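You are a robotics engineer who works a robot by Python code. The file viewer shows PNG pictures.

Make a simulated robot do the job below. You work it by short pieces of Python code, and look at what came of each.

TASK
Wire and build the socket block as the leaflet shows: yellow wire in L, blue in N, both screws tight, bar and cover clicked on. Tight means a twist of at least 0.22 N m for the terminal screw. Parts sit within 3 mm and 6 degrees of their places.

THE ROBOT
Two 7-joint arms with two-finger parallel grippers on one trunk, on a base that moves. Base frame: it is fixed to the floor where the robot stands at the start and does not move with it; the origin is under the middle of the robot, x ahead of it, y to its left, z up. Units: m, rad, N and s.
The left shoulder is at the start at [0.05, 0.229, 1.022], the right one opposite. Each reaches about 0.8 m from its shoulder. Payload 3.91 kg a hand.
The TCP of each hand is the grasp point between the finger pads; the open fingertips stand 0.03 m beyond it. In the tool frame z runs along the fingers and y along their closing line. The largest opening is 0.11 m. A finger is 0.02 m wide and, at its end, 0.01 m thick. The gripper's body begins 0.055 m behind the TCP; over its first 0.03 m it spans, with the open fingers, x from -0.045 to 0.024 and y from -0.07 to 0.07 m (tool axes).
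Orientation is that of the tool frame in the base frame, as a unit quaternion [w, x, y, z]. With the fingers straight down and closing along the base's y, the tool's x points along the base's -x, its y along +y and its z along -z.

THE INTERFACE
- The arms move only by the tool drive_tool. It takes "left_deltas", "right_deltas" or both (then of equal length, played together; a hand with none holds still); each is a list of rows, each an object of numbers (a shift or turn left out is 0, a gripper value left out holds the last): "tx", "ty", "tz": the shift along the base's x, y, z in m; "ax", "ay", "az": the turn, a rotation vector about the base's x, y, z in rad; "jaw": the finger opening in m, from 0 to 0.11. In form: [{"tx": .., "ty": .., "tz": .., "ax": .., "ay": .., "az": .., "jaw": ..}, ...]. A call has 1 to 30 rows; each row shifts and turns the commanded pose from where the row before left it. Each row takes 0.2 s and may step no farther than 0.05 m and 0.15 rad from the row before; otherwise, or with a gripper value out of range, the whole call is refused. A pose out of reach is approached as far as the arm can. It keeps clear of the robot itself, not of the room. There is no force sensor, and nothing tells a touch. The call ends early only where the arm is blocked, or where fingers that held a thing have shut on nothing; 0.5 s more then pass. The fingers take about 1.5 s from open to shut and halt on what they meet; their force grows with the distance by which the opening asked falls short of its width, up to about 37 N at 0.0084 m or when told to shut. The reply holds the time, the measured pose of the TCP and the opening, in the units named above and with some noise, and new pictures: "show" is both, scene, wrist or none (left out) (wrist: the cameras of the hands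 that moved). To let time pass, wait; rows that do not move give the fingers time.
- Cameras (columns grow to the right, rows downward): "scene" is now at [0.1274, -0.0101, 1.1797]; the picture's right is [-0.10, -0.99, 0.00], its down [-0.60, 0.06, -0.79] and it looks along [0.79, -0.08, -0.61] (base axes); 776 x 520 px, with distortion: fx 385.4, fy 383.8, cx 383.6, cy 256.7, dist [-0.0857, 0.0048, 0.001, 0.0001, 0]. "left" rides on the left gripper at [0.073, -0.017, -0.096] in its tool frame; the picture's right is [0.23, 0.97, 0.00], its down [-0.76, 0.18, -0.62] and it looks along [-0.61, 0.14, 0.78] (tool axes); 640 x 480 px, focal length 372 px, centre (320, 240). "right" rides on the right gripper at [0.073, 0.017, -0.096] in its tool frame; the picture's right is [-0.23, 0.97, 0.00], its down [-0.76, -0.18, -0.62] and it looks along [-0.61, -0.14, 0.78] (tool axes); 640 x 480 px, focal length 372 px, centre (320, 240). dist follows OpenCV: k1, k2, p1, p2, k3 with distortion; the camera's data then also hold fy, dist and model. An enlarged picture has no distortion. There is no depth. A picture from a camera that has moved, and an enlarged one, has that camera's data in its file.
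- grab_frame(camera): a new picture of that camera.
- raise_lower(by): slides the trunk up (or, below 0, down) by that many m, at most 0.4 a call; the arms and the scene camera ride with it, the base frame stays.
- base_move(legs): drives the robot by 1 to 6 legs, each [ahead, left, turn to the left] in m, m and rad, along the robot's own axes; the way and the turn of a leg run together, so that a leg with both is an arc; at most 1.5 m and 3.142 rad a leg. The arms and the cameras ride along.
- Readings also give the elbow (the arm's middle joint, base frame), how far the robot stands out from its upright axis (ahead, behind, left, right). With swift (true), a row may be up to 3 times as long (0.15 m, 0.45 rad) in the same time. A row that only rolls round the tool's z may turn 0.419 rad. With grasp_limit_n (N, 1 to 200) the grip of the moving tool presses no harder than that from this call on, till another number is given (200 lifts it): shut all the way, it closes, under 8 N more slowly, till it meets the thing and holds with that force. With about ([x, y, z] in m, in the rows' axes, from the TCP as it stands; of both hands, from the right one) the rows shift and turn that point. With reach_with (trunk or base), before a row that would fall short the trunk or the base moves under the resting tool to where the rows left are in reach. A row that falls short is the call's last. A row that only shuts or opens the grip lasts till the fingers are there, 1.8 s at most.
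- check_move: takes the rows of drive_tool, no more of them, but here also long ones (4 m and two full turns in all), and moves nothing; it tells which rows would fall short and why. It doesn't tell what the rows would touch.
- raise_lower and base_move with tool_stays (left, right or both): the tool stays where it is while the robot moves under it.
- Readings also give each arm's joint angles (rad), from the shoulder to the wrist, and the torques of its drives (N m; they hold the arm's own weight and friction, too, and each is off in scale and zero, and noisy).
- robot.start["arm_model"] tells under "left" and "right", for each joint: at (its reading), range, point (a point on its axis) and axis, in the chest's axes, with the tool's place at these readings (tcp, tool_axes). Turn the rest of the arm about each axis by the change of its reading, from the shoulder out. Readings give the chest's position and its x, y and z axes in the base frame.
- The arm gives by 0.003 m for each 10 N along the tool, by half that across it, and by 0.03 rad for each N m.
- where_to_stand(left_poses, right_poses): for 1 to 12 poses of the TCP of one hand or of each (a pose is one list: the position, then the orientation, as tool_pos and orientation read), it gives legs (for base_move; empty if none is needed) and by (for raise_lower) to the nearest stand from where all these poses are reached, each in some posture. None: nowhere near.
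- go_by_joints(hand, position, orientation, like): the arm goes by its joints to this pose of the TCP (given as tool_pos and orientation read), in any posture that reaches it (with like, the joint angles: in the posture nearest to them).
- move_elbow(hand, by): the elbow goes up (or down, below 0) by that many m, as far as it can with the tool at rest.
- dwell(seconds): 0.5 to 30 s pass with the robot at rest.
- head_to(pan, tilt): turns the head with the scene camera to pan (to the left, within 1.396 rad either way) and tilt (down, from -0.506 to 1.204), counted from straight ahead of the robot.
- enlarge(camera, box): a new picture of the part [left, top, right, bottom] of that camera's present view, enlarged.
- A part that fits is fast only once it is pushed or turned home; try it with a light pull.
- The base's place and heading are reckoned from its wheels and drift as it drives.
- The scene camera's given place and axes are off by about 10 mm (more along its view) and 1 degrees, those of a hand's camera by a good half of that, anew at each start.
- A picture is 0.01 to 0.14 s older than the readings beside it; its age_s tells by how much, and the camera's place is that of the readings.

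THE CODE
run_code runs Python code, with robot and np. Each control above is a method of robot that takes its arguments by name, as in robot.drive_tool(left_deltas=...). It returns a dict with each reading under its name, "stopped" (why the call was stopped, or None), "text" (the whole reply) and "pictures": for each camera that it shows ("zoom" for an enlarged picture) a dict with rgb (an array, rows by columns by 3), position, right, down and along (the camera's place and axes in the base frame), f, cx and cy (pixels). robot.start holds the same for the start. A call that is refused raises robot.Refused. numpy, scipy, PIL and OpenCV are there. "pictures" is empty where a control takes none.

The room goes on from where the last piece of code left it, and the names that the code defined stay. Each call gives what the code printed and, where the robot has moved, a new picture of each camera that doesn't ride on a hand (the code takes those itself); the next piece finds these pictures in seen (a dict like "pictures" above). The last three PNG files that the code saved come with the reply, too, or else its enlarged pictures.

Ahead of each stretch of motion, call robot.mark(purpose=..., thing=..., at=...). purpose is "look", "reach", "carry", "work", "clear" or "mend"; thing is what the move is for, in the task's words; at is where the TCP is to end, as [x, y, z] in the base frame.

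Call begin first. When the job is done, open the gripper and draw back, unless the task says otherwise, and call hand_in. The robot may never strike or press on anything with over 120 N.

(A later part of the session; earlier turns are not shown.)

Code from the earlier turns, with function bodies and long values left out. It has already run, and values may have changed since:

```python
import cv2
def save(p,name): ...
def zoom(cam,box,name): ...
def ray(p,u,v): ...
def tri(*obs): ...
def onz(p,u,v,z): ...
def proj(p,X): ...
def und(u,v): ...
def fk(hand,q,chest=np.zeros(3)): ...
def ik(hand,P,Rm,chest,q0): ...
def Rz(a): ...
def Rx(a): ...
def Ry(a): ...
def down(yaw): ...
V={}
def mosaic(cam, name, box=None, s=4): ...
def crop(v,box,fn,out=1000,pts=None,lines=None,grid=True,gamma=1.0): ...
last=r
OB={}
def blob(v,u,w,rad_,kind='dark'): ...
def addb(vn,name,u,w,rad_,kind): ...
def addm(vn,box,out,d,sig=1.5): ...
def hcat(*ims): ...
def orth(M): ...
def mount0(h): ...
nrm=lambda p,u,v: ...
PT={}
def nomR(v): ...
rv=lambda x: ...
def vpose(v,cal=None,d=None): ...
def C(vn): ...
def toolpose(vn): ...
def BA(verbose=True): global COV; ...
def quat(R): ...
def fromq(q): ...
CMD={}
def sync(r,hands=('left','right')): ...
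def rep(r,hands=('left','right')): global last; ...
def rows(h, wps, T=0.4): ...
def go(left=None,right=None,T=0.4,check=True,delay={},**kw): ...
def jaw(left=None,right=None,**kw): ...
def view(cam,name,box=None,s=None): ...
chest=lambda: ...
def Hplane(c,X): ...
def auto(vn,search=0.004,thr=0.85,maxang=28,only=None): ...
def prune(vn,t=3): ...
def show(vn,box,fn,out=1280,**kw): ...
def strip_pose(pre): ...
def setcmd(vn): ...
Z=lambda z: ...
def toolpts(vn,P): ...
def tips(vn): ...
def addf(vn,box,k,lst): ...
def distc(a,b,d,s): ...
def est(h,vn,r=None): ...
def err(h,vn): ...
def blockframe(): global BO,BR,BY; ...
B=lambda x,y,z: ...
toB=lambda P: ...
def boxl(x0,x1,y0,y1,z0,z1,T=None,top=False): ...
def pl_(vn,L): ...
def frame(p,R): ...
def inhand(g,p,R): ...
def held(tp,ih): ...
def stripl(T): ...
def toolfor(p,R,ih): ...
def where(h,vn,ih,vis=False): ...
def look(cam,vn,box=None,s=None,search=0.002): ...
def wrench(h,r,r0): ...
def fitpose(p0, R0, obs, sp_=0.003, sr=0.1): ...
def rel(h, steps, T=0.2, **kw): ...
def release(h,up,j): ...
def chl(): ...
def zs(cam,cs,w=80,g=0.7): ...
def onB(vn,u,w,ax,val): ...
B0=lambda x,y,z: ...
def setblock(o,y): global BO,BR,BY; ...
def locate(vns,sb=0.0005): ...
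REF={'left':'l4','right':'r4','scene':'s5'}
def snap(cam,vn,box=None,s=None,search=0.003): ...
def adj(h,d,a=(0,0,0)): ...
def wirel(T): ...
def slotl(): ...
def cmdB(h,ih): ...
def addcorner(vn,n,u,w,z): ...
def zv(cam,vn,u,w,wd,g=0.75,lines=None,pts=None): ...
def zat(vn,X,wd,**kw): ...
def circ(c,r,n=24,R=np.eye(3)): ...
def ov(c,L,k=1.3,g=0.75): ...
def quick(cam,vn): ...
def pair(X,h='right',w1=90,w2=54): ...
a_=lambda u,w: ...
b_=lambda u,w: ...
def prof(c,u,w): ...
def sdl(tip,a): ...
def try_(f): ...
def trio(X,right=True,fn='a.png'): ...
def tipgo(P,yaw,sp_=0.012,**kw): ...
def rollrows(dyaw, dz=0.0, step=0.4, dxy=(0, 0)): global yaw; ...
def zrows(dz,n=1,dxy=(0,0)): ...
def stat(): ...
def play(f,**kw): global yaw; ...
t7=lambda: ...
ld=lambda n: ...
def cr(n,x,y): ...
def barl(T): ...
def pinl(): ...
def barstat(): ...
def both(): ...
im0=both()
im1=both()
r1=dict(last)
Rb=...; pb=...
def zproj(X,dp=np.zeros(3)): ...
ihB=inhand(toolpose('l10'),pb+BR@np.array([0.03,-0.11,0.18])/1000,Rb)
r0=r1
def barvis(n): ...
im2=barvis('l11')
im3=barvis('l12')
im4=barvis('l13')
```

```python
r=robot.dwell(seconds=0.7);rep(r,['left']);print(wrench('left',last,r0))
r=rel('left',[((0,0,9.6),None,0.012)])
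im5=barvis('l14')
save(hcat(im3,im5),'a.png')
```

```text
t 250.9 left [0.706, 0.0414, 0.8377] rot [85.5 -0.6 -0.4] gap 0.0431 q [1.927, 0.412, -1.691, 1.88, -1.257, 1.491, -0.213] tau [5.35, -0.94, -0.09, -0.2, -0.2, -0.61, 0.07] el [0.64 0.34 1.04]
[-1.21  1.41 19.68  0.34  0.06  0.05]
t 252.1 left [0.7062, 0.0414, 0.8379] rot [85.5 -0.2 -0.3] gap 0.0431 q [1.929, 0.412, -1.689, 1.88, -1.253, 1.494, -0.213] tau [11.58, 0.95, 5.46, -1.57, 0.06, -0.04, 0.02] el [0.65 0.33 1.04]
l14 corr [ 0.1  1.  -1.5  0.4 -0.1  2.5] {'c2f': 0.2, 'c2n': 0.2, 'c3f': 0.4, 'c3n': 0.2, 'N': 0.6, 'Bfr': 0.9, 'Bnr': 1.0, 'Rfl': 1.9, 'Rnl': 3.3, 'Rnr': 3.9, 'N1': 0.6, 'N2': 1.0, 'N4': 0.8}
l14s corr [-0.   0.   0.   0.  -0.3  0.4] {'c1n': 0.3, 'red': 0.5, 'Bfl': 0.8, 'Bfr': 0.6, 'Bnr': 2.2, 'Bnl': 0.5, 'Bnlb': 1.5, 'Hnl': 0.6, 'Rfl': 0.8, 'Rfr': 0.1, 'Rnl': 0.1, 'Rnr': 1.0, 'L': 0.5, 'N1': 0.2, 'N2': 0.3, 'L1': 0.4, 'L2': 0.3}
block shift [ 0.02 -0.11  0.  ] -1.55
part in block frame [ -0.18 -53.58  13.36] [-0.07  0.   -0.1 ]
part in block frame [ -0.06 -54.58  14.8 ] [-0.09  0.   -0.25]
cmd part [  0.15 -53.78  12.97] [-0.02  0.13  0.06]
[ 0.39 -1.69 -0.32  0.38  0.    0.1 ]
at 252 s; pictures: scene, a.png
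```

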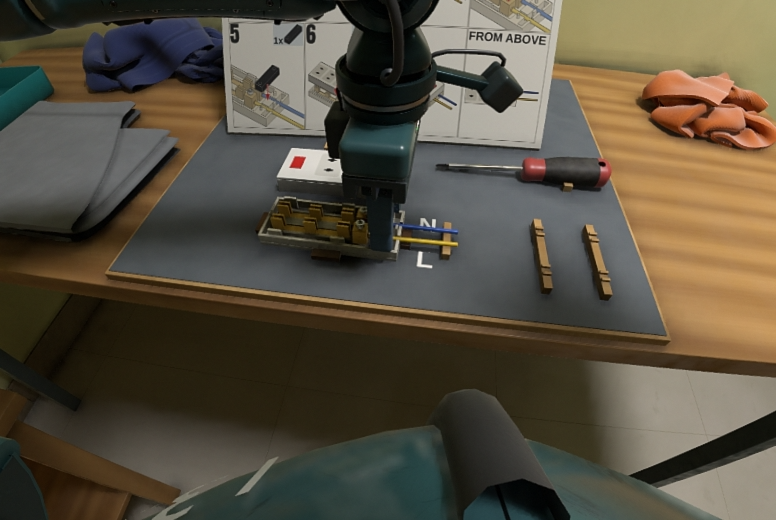

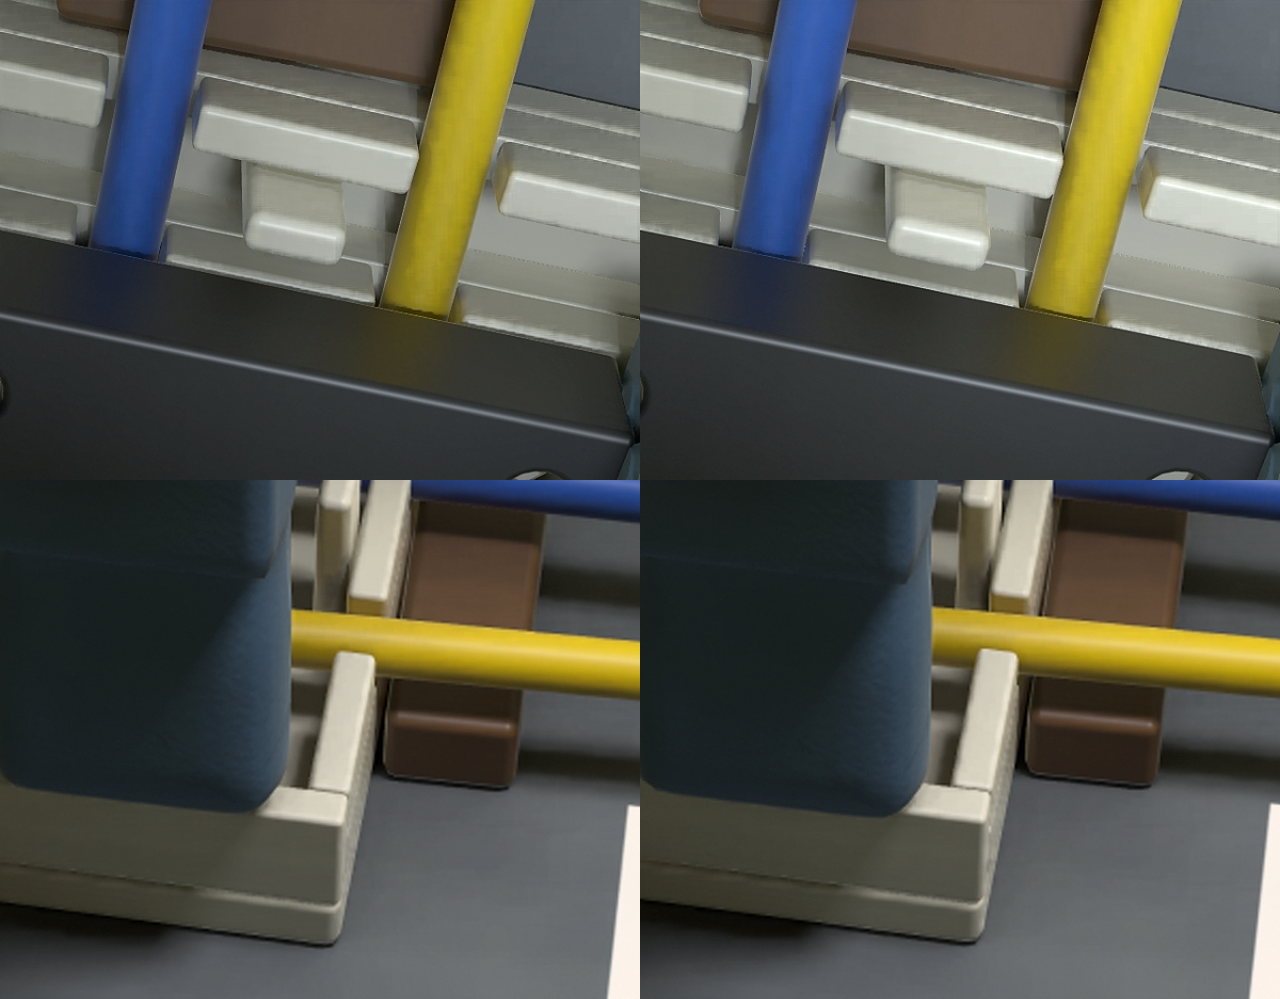

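```python
r=rel('left',[((0,0,2.5),None,0.004)])
im6=barvis('l15')
save(hcat(im5,im6),'a.png')
```

```text
t 253.2 left [0.7051, 0.0405, 0.8416] rot [85.5 -0.1 -0.4] gap 0.0431 q [1.93, 0.412, -1.684, 1.874, -1.248, 1.497, -0.216] tau [11.84, -0.01, 5.03, -1.88, 0.01, 0.05, 0.05] el [0.64 0.34 1.05]
l15 corr [-0.6  1.5 -1.2  0.6  0.6  0.7] {'c2f': 0.1, 'c2n': 0.3, 'c3f': 0.4, 'c3n': 0.1, 'N': 0.6, 'Bfr': 0.6, 'Bnr': 0.8, 'Rfl': 1.3, 'Rnl': 3.4, 'Rnr': 3.7, 'N1': 0.8, 'N2': 1.2, 'N4': 1.0}
l15s corr [-0.1 -0.1  0.2 -0.  -0.5  0.2] {'c1n': 0.2, 'red': 0.6, 'Bfl': 0.8, 'Bfr': 0.8, 'Bnr': 2.1, 'Bnl': 0.5, 'Bnlb': 1.5, 'Hnl': 0.7, 'Rfl': 0.9, 'Rfr': 0.1, 'Rnl': 0.1, 'Rnr': 1.0, 'L': 0.5, 'N1': 0.2, 'N2': 0.3, 'L1': 0.4, 'L2': 0.3}
block shift [ 0.05 -0.08  0.  ] -1.49
part in block frame [ -0.17 -53.82  16.3 ] [-0.29  0.12 -0.19]
part in block frame [  0.65 -55.36  17.49] [-0.32  0.08 -0.23]
cmd part [  0.07 -53.81  15.47] [-0.02  0.13 -0.  ]
[-1.38  1.87 -0.26 -0.4  -0.29  0.07]
at 253 s; pictures: scene, a.png
```

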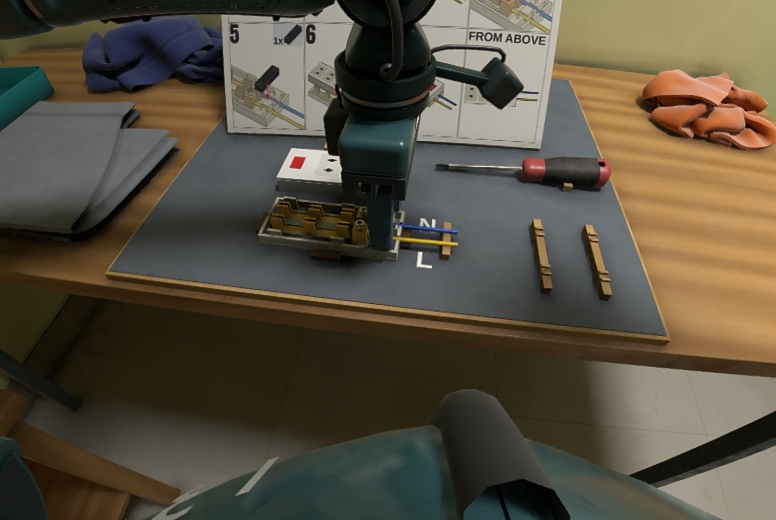

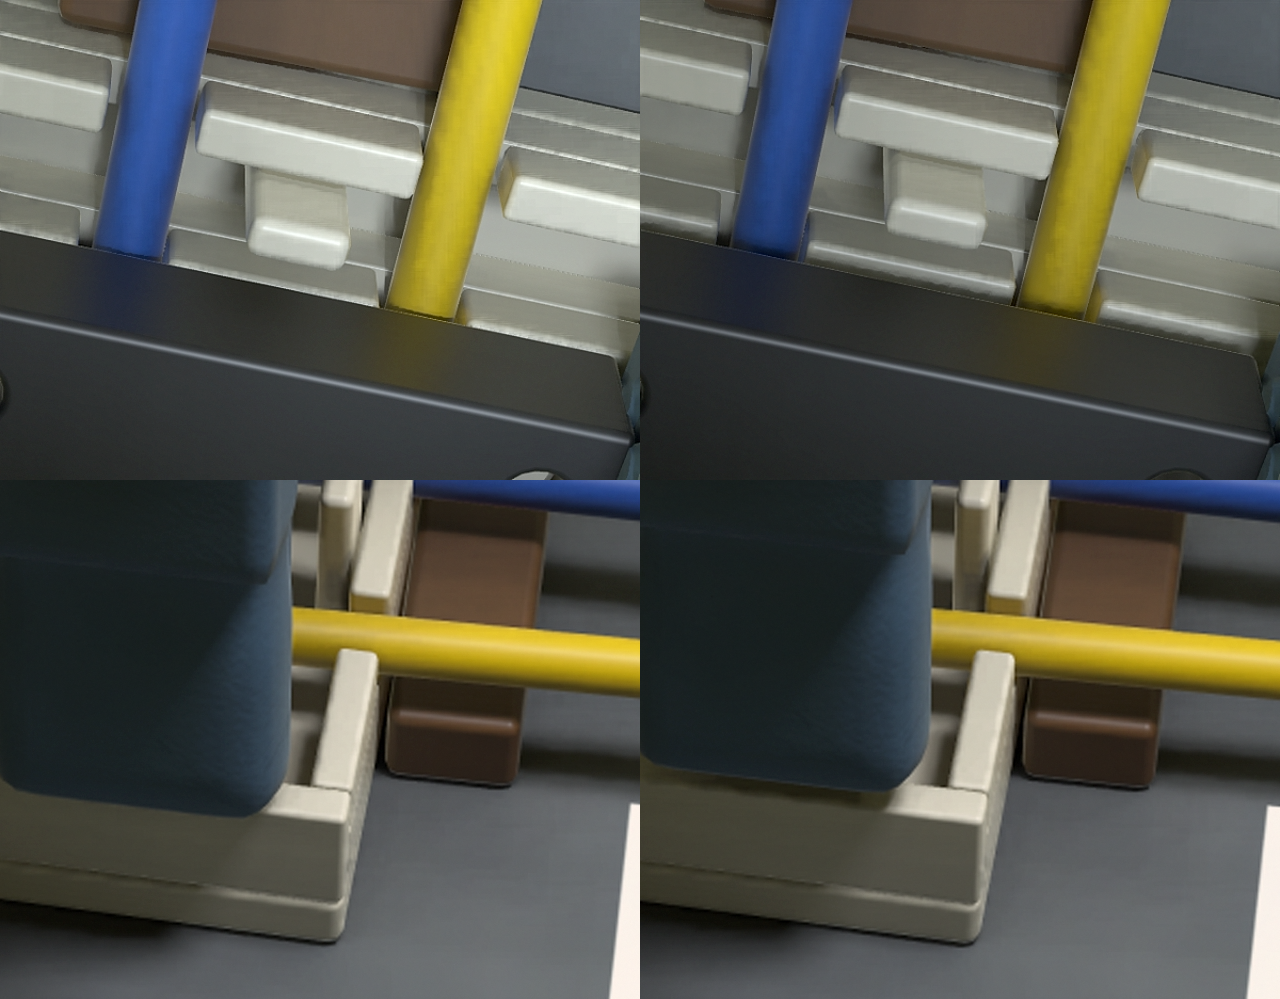

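```python
def mt(a,b,box,S=45):
    l,t,r_,b_=box;g=lambda i:cv2.GaussianBlur(cv2.cvtColor(i,cv2.COLOR_RGB2GRAY).astype(np.float32),(0,0),1.2)
    A=g(a)[t:b_,l:r_];l2,t2=max(l-S,0),max(t-S,0);Bm=g(b)[t2:b_+S,l2:r_+S]
    sc=cv2.matchTemplate(Bm,A,cv2.TM_CCOEFF_NORMED);_,mx,_,(i,j)=cv2.minMaxLoc(sc)
    sp=lambda a,b,c_:0.5*(a-c_)/(a-2*b+c_)
    try: return np.array([l2+i-l+sp(*sc[j,i-1:i+2]),t2+j-t+sp(*sc[j-1:j+2,i])]).round(1)
    except Exception: return np.array([l2+i-l,t2+j-t],float)
def cmpb(im,ref=None):
    ref=im4 if ref is None else ref
    a=mt(ref,im,(190,75,430,215));b=mt(ref,im,(560,385,635,455),8)
    f=mt(ref,im,(215,545,305,605));k=mt(ref,im,(300,640,380,830),20);j=mt(ref,im,(400,705,530,800),20)
    print('block-bar px (left)',(a-b).round(1),'bar',b,'| scene finger-block',(f-k).round(1),'block-jig',(k-j).round(1))
for i in(im0,im1,im2,im3,im4,im5,im6): cmpb(i)
def qb():
    where('left','l10',ihB);cmdB('left',ihB);print(wrench('left',last,r0))
    im=np.concatenate([zs('left',[(335,170)],100,0.8),zs('scene',[(395,247)],44,0.9)[:,68:708]]);cmpb(im);return im
# fingertip length from l10
tp=toolpose('l10')
for nm,(u,v_) in(('far',(300,472)),('near',(1033,625))):
    o,d=ray(C('l10'),u/1.6+900,v_/1.6+330);o=tp[1].T@(o-tp[0]);d=tp[1].T@d
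    print(nm,[((o+d*(x-o[0])/d[0])*1000).round(1) for x in(0.010,0.009,0.008)])
robot.mark(purpose='mend',thing='bar',at=[float(x) for x in CMD['left'][0]-Z(0.003)])
r=rel('left',[((0,0,12),None,0.03)])
r=rel('left',[((0.1,-0.2,-8),None,0.025),((0,0,-7.6),None,0.008)])
j1=qb()
```

```text
block-bar px (left) [ -2.3 -17.9] bar [-0.1  0.1] | scene finger-block [-7.9 -3.6] block-jig [-2.6  0. ]
block-bar px (left) [ -9.1 -32.4] bar [-0.2  0. ] | scene finger-block [-8.9 -4.2] block-jig [-2.8 -5.6]
block-bar px (left) [ -5.5 -24.7] bar [-0.2  0. ] | scene finger-block [ 7.7 -1.2] block-jig [-0.7 -0.6]
block-bar px (left) [-3.9 -4.5] bar [ 0. -0.] | scene finger-block [ 2.3 -2.2] block-jig [-0.4 -0.5]
block-bar px (left) [0. 0.] bar [-0. -0.] | scene finger-block [ 0. -0.] block-jig [0. 0.]
block-bar px (left) [ 0.  -0.1] bar [-0.  0.] | scene finger-block [ 0.4 -1.2] block-jig [ 0.1 -1.2]
block-bar px (left) [ -3.1 -17.3] bar [-0.1  0. ] | scene finger-block [ 3.2 -1.4] block-jig [-0.1 -2. ]
far [array([ 10. , -22.6,  29.6]), array([  9. , -22.6,  31.6]), array([  8. , -22.7,  33.6])]
near [array([10. , 21.9, 29.1]), array([ 9. , 22.5, 31.1]), array([ 8. , 23.1, 33.1])]
t 254.1 left [0.7056, 0.0403, 0.8531] rot [85.5 -0.1 -0.4] gap 0.0431 q [1.948, 0.41, -1.667, 1.862, -1.225, 1.52, -0.223] tau [11.91, 0.84, 4.93, -2.04, 0.02, -0.02, 0.07] el [0.64 0.34 1.05]
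t 255.8 left [0.7056, 0.0394, 0.8387] rot [85.5 -0.3 -0.3] gap 0.0431 q [1.925, 0.412, -1.686, 1.881, -1.258, 1.496, -0.211] tau [10.0, 0.37, 4.4, -1.14, 0.05, -0.35, 0.12] el [0.64 0.33 1.04]
part in block frame [  0.03 -54.67  14.46] [-0.06 -0.09 -0.32]
cmd part [  0.17 -54.01  11.87] [-0.02  0.13 -0.  ]
[ 0.76 -0.52  4.51  0.46  0.13  0.  ]
block-bar px (left) [-0.3 -0.1] bar [-0.  0.] | scene finger-block [-0.1 -0.9] block-jig [-0.4  0.3]
at 256 s; pictures: scene, 940_zoom.png, 941_zoom.png
```

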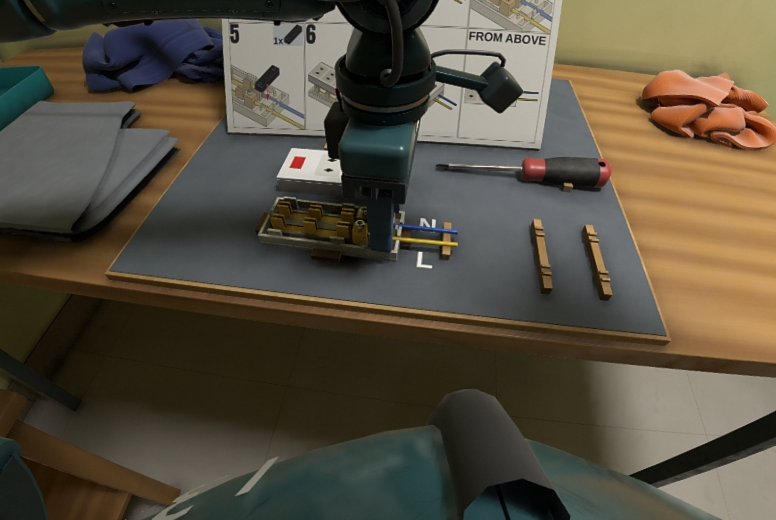

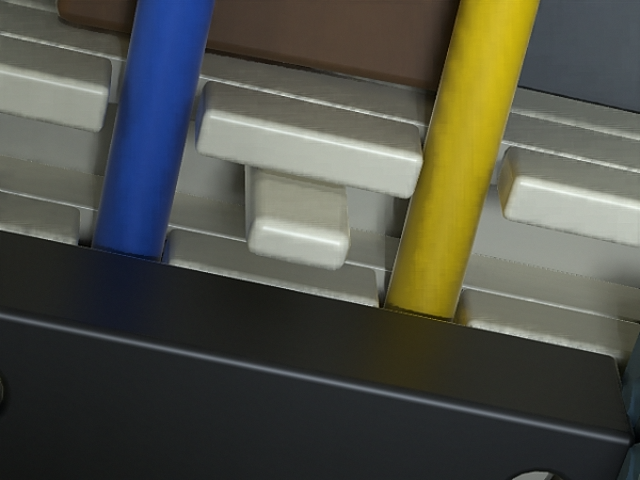

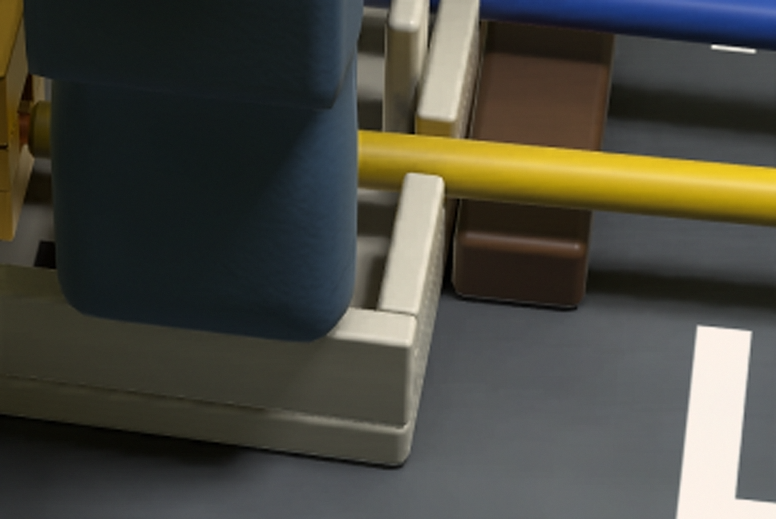

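```python
robot.mark(purpose='work',thing='bar',at=[float(x) for x in CMD['left'][0]])
r=rel('left',[((0,0,-9),None,0.012)])
j2=qb()
r=rel('left',[((0,0,9.2),None,0.015)])
j3=qb()
r=robot.drive_tool(left_deltas=[{'jaw':0.0}],grasp_limit_n=1.5);rep(r,['left'])
j4=qb()
save(hcat(j2,j4),'a.png')
```

```text
t 257.0 left [0.7054, 0.0394, 0.8386] rot [85.5 -0.6 -0.4] gap 0.0431 q [1.922, 0.414, -1.686, 1.883, -1.264, 1.494, -0.209] tau [3.72, -2.04, -0.6, 0.9, 0.18, -0.66, 0.15] el [0.64 0.33 1.04]
part in block frame [  0.27 -53.76  13.51] [-0.12 -0.27 -0.23]
cmd part [  0.17 -54.01   2.87] [-0.02  0.13 -0.  ]
[ 1.57  3.03 23.06  0.14  0.23 -0.03]
block-bar px (left) [-0.1 -0.1] bar [-0.1  0. ] | scene finger-block [-0.2  0.1] block-jig [-0.2  0.9]
t 258.1 left [0.7056, 0.0393, 0.8387] rot [85.5 -0.3 -0.3] gap 0.0431 q [1.922, 0.41, -1.684, 1.878, -1.258, 1.499, -0.211] tau [11.22, -0.42, 4.98, -1.6, 0.07, -0.5, 0.1] el [0.65 0.33 1.04]
part in block frame [ -0.4  -54.97  12.6 ] [-0.01  0.04 -0.3 ]
cmd part [  0.17 -54.01  12.07] [-0.02  0.13 -0.  ]
[-0.52  2.91  1.88 -0.05 -0.11  0.02]
block-bar px (left) [-0.2 -0. ] bar [-0.1  0. ] | scene finger-block [ 0.6 -1. ] block-jig [-0.3  0. ]
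t 258.9 left [0.7056, 0.0392, 0.8387] rot [85.5 -0.3 -0. ] gap 0.044 q [1.923, 0.407, -1.684, 1.878, -1.258, 1.503, -0.209] tau [11.75, -0.68, 5.3, -1.86, 0.05, -0.56, 0.07] el [0.64 0.33 1.04]
part in block frame [ -0.81 -55.01  12.95] [ 0.27  0.04 -0.35]
cmd part [  0.17 -54.01  12.07] [-0.02  0.13 -0.  ]
[-1.28  4.25  0.6  -0.25 -0.23  0.05]
block-bar px (left) [-1.9 -0.4] bar [1.4 1.2] | scene finger-block [1.3 1.1] block-jig [-0.1 -0.1]
at 259 s; pictures: scene, a.png
```

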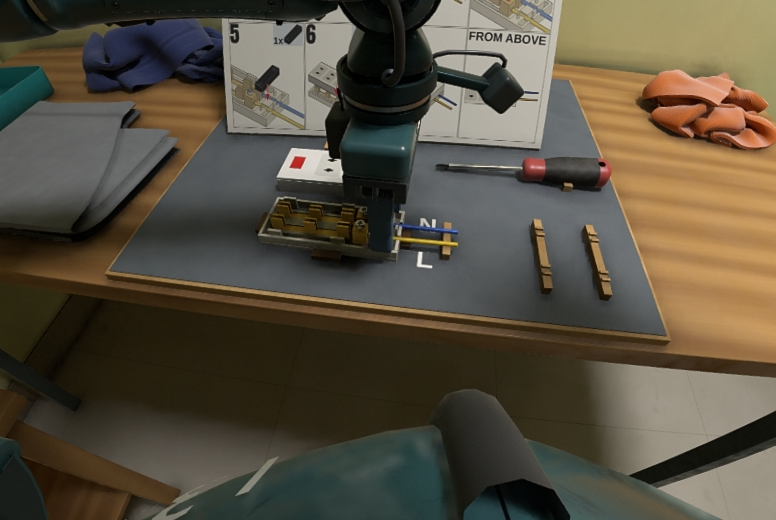

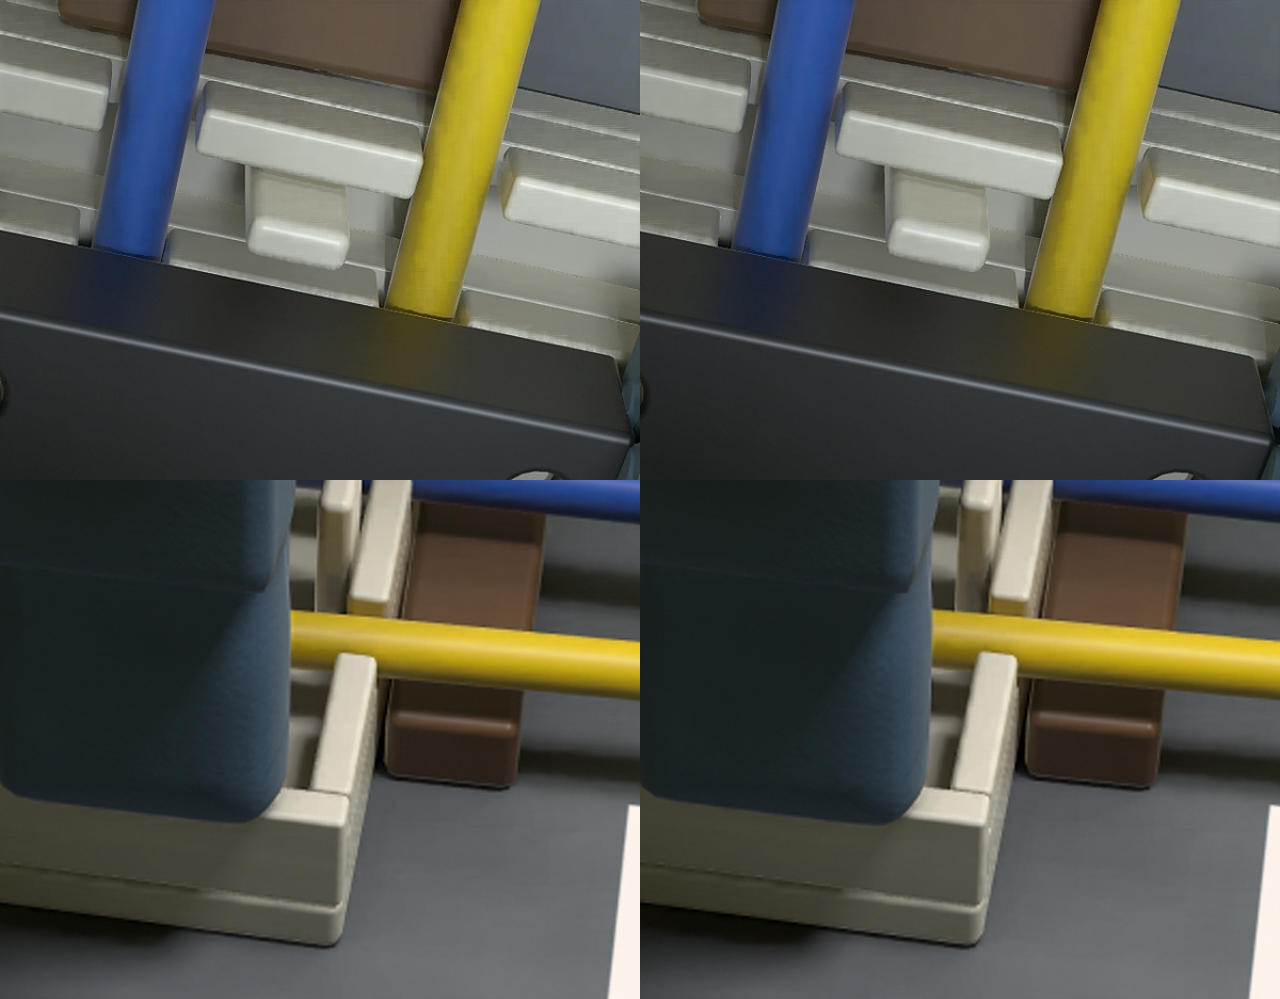

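```python
r=rel('left',[((0,0,3.5),None,0.005)])
j5=qb()
save(hcat(j4,j5),'a.png')
```

```text
t 260.3 left [0.7042, 0.0417, 0.8405] rot [85.6 -0.2 -0.3] gap 0.044 q [1.925, 0.412, -1.681, 1.878, -1.255, 1.504, -0.211] tau [12.44, 0.01, 5.33, -1.93, -0.07, 0.18, 0.04] el [0.64 0.34 1.04]
part in block frame [ -0.31 -54.28  14.82] [ 0.06  0.01 -0.24]
cmd part [  0.17 -54.01  15.57] [-0.02  0.13 -0.  ]
[-1.22  1.82 -1.67 -0.53 -0.2   0.08]
block-bar px (left) [-1.9 -2.2] bar [2.1 1.9] | scene finger-block [-2.4 -1.7] block-jig [ -3.6 -20. ]
at 260 s; pictures: scene, a.png
```

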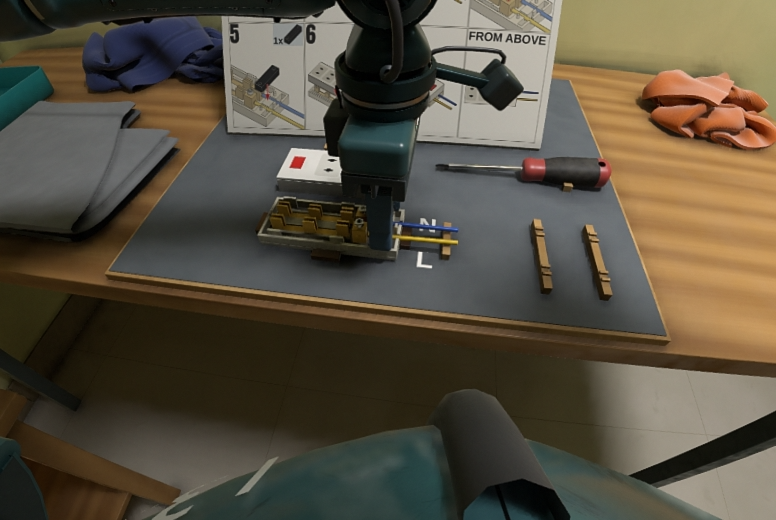

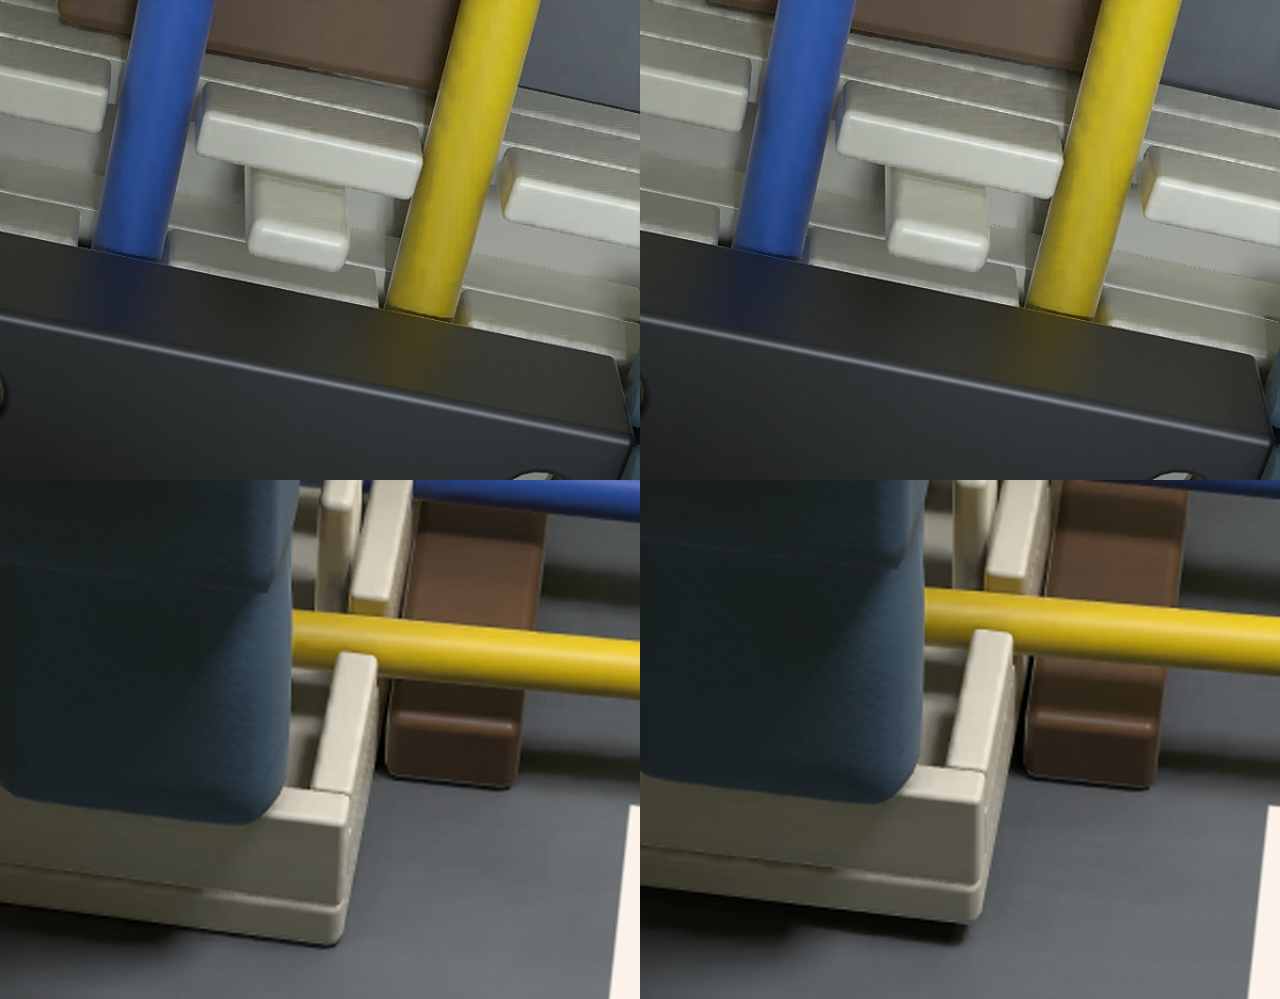

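```python
robot.mark(purpose='clear',thing='bar',at=[float(x) for x in CMD['left'][0]-Z(0.0035)])
r=rel('left',[((0,0,-3.8),None,0.006)])
j6=qb()
jaw(left=0.06)
j7=qb()
save(hcat(j6,j7),'a.png')
print([ (j['range']) for j in robot.start['arm_model']['left']['joints']] if 'joints' in robot.start['arm_model']['left'] else robot.start['arm_model']['left'])
print({k:PT[k].round(4) for k in('c1f','c1n','c2f','c2n','c3f','c3n','red','Hnl','Hnr','Hfl','Hfr')})
print({vn:[n for n in OB[vn] if n in('c1f','c1n','c2f','c2n','c3f','c3n','red')] for vn in OB})
```

```text
t 261.4 left [0.7058, 0.0396, 0.8384] rot [85.5 -0.3 -0.2] gap 0.044 q [1.922, 0.41, -1.684, 1.878, -1.26, 1.501, -0.209] tau [9.61, 0.07, 3.63, -1.26, -0.13, -0.22, 0.12] el [0.65 0.34 1.04]
part in block frame [ -0.05 -54.64  12.91] [ 0.12 -0.05 -0.2 ]
cmd part [  0.17 -54.01  11.77] [-0.02  0.13 -0.  ]
[-0.53  0.5   6.25  0.11  0.05  0.  ]
block-bar px (left) [-3.  -0.3] bar [ 2.3 -0.1] | scene finger-block [-0.7  0.6] block-jig [-1.6 -1.5]
t 262.0 left [0.7045, 0.0393, 0.8351] rot [85.5 -0.3 -0.2] gap 0.06 q [1.918, 0.41, -1.686, 1.881, -1.264, 1.499, -0.209] tau [11.28, 0.53, 5.11, -1.26, -0.17, -0.17, 0.13] el [0.65 0.34 1.04]
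part in block frame [ -0.48 -54.5   10.5 ] [ 0.18  0.01 -0.34]
cmd part [  0.17 -54.01  11.77] [-0.02  0.13 -0.  ]
[ 1.26 -0.91  1.64  0.33  0.42 -0.01]
block-bar px (left) [ 8.7 22.9] bar [-6. -8.] | scene finger-block [-13.1  -1.1] block-jig [-1.9  0.9]
{'at': [-0.31032, 2.37417, 0.81123, 1.91567, -0.74351, 1.59226, -2.32914], 'range': [[-1.15192, 2.96706], [-0.40143, 2.56563], [-2.56563, 2.56563], [0.03491, 2.51327], [-2.86234, 2.86234], [-2.00713, 2.00713], [-3.00197, 3.00197]], 'point': [[0.05, 0.1646, 0.0], [0.05, 0.229, 0.0], [0.0704, 0.2936, 0.0637], [0.1343, 0.4338, 0.2179], [0.2099, 0.3736, 0.2346], [0.3502, 0.2255, 0.239], [0.3502, 0.2255, 0.184]], 'axis': [[0.0, -1.0, 0.0], [0.9523, 0.0, -0.3053], [-0.2197, -0.6942, -0.6854], [0.5446, 0.4956, -0.6766], [-0.6875, 0.7259, -0.0216], [0.7261, 0.6876, 0.0001], [-0.0001, -0.0001, 1.0]], 'slides': [False, False, False, False, False, False, False], 'tcp': [0.3502, 0.2255, 0.049], 'tool_axes': [[-1.0, 0.0001, -0.0001], [0.0001, 1.0, 0.0001], [0.0001, 0.0001, -1.0]]}
{'c1f': array([0.8054, 0.111 , 0.8119]), 'c1n': array([0.7864, 0.112 , 0.8119]), 'c2f': array([0.8037, 0.0771, 0.8119]), 'c2n': array([0.7847, 0.0781, 0.8119]), 'c3f': array([0.802 , 0.0431, 0.8119]), 'c3n': array([0.783 , 0.0441, 0.8119]), 'red': array([0.7976, 0.1505, 0.8121]), 'Hnl': array([0.846 , 0.1302, 0.8004]), 'Hnr': array([0.8422, 0.0545, 0.8004]), 'Hfl': array([0.8675, 0.1292, 0.8005]), 'Hfr': array([0.8638, 0.0536, 0.8004])}
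{'s0': ['c1f', 'c1n', 'c2f', 'c2n', 'c3f', 'c3n', 'red'], 'l0': ['c1f', 'c1n', 'c3f', 'c3n', 'red'], 'r0': ['c1f', 'c1n', 'c2f', 'c2n', 'c3f', 'c3n', 'red'], 's1': ['c1f', 'c1n', 'c2f', 'c2n', 'c3f', 'c3n', 'red'], 'l1': [], 'r1': ['c1f', 'c1n', 'c2f', 'c2n', 'c3f', 'c3n', 'red'], 'l2': [], 'r2': [], 'l3': ['c2n', 'c3f', 'c3n'], 's2': ['c2n', 'c3n'], 'l4': [], 'l5': [], 's3': [], 'r5': [], 'r6': [], 's6': [], 'r7': [], 's7': [], 'r8': ['c1f', 'c2f', 'c3f', 'c3n'], 'r9': [], 's9': ['c1n'], 'r10': [], 's10': [], 'l6': [], 'r11': [], 's11': [], 'r12': ['c1f', 'c1n', 'c2n', 'red'], 's12': [], 'l8': [], 'r13': ['c1f', 'c1n', 'c2n'], 'r14': [], 's14': [], 'l9': ['c1f', 'c1n', 'c2f', 'c2n', 'c3f', 'c3n'], 's15': [], 'l10': ['c1f', 'c1n', 'c2f', 'c2n', 'c3f', 'c3n'], 's16': ['c1f', 'c1n', 'red'], 'l11': ['c2f', 'c2n', 'c3f', 'c3n'], 'l11s': ['c1f', 'c1n', 'red'], 'l12': ['c2f', 'c2n', 'c3f', 'c3n'], 'l12s': ['c1n', 'red'], 'l13': ['c2f', 'c2n', 'c3f', 'c3n'], 'l13s': ['c1n', 'red'], 'l14': ['c2f', 'c2n', 'c3f', 'c3n'], 'l14s': ['c1n', 'red'], 'l15': ['c2f', 'c2n', 'c3f', 'c3n'], 'l15s': ['c1n', 'red']}
at 262 s; pictures: scene, a.png
```

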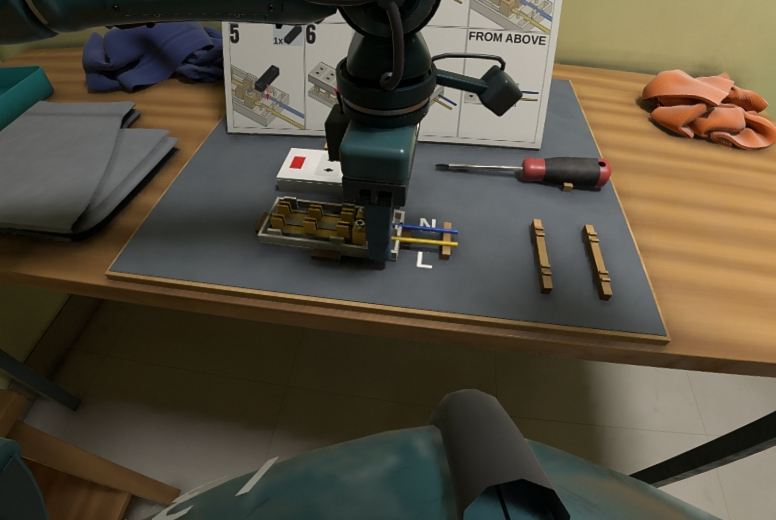

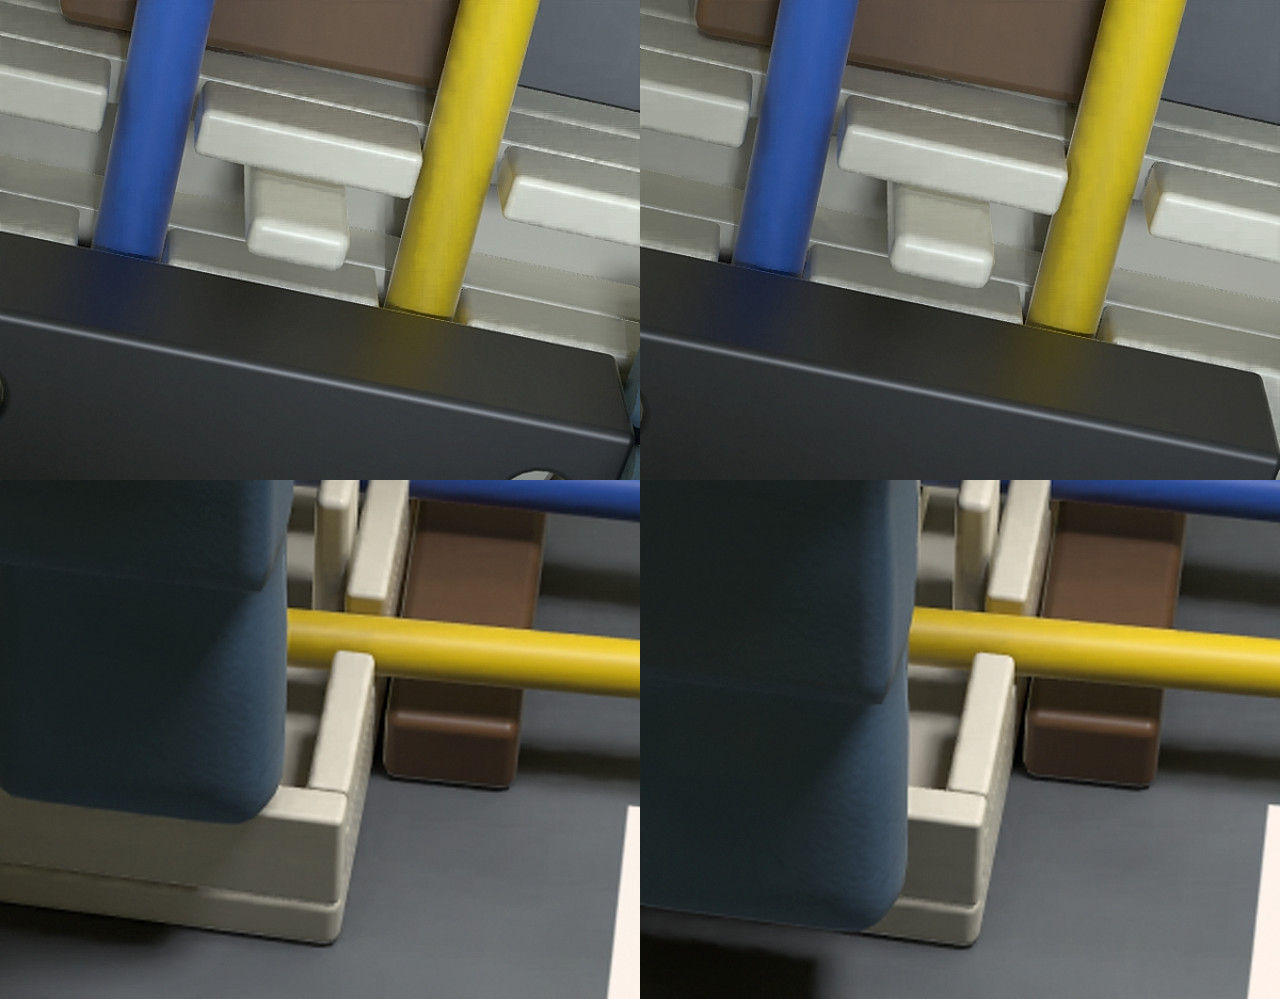

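```python
cy_=np.arctan2(-(PT['c1f']+PT['c1n']-PT['c3f']-PT['c3n'])[0],(PT['c1f']+PT['c1n']-PT['c3f']-PT['c3n'])[1]);CR=Rz(cy_)
c2=(PT['c2f']+PT['c2n'])/2;CO=c2+CR@np.array([0,0.018,0]);CO[2]=0.7909;print(np.degrees(cy_),CO)
TC=frame(CO,CR);Lc=boxl(-29,29,-70,70,0,21,TC)
crop('l10',[0,300,900,1250],'a.png',out=1100,lines=pl_('l10',Lc))
c=proj(C('s1'),TC(0,0,10));crop('s1',[int(c[0]-480),int(c[1]-300),int(c[0]+480),int(c[1]+600)],'b.png',out=1400,lines=pl_('s1',Lc),gamma=0.8)
for vn in('s0','s1','r0','r1'):
    print(vn,proj(C(vn),np.array([0.915,0.03,0.86])),V[vn]['rgb'].shape)
c=proj(C('s1'),np.array([0.915,0.0,0.86]));crop('s1',[int(c[0]-850),int(c[1]-380),int(c[0]+800),int(c[1]+400)],'c.png',out=1500,gamma=0.7)
```

```text
-2.8956312375209317 [0.7951 0.0956 0.7909]
s0 [2672.4224 1040.2009] (3600, 5136, 3)
s1 [2689.5254  690.509 ] (3600, 5136, 3)
r0 [1800.3446  825.3524] (1920, 2560, 3)
r1 [1892.7908 1008.7538] (1920, 2560, 3)
at 262 s; pictures: a.png, b.png, c.png
```

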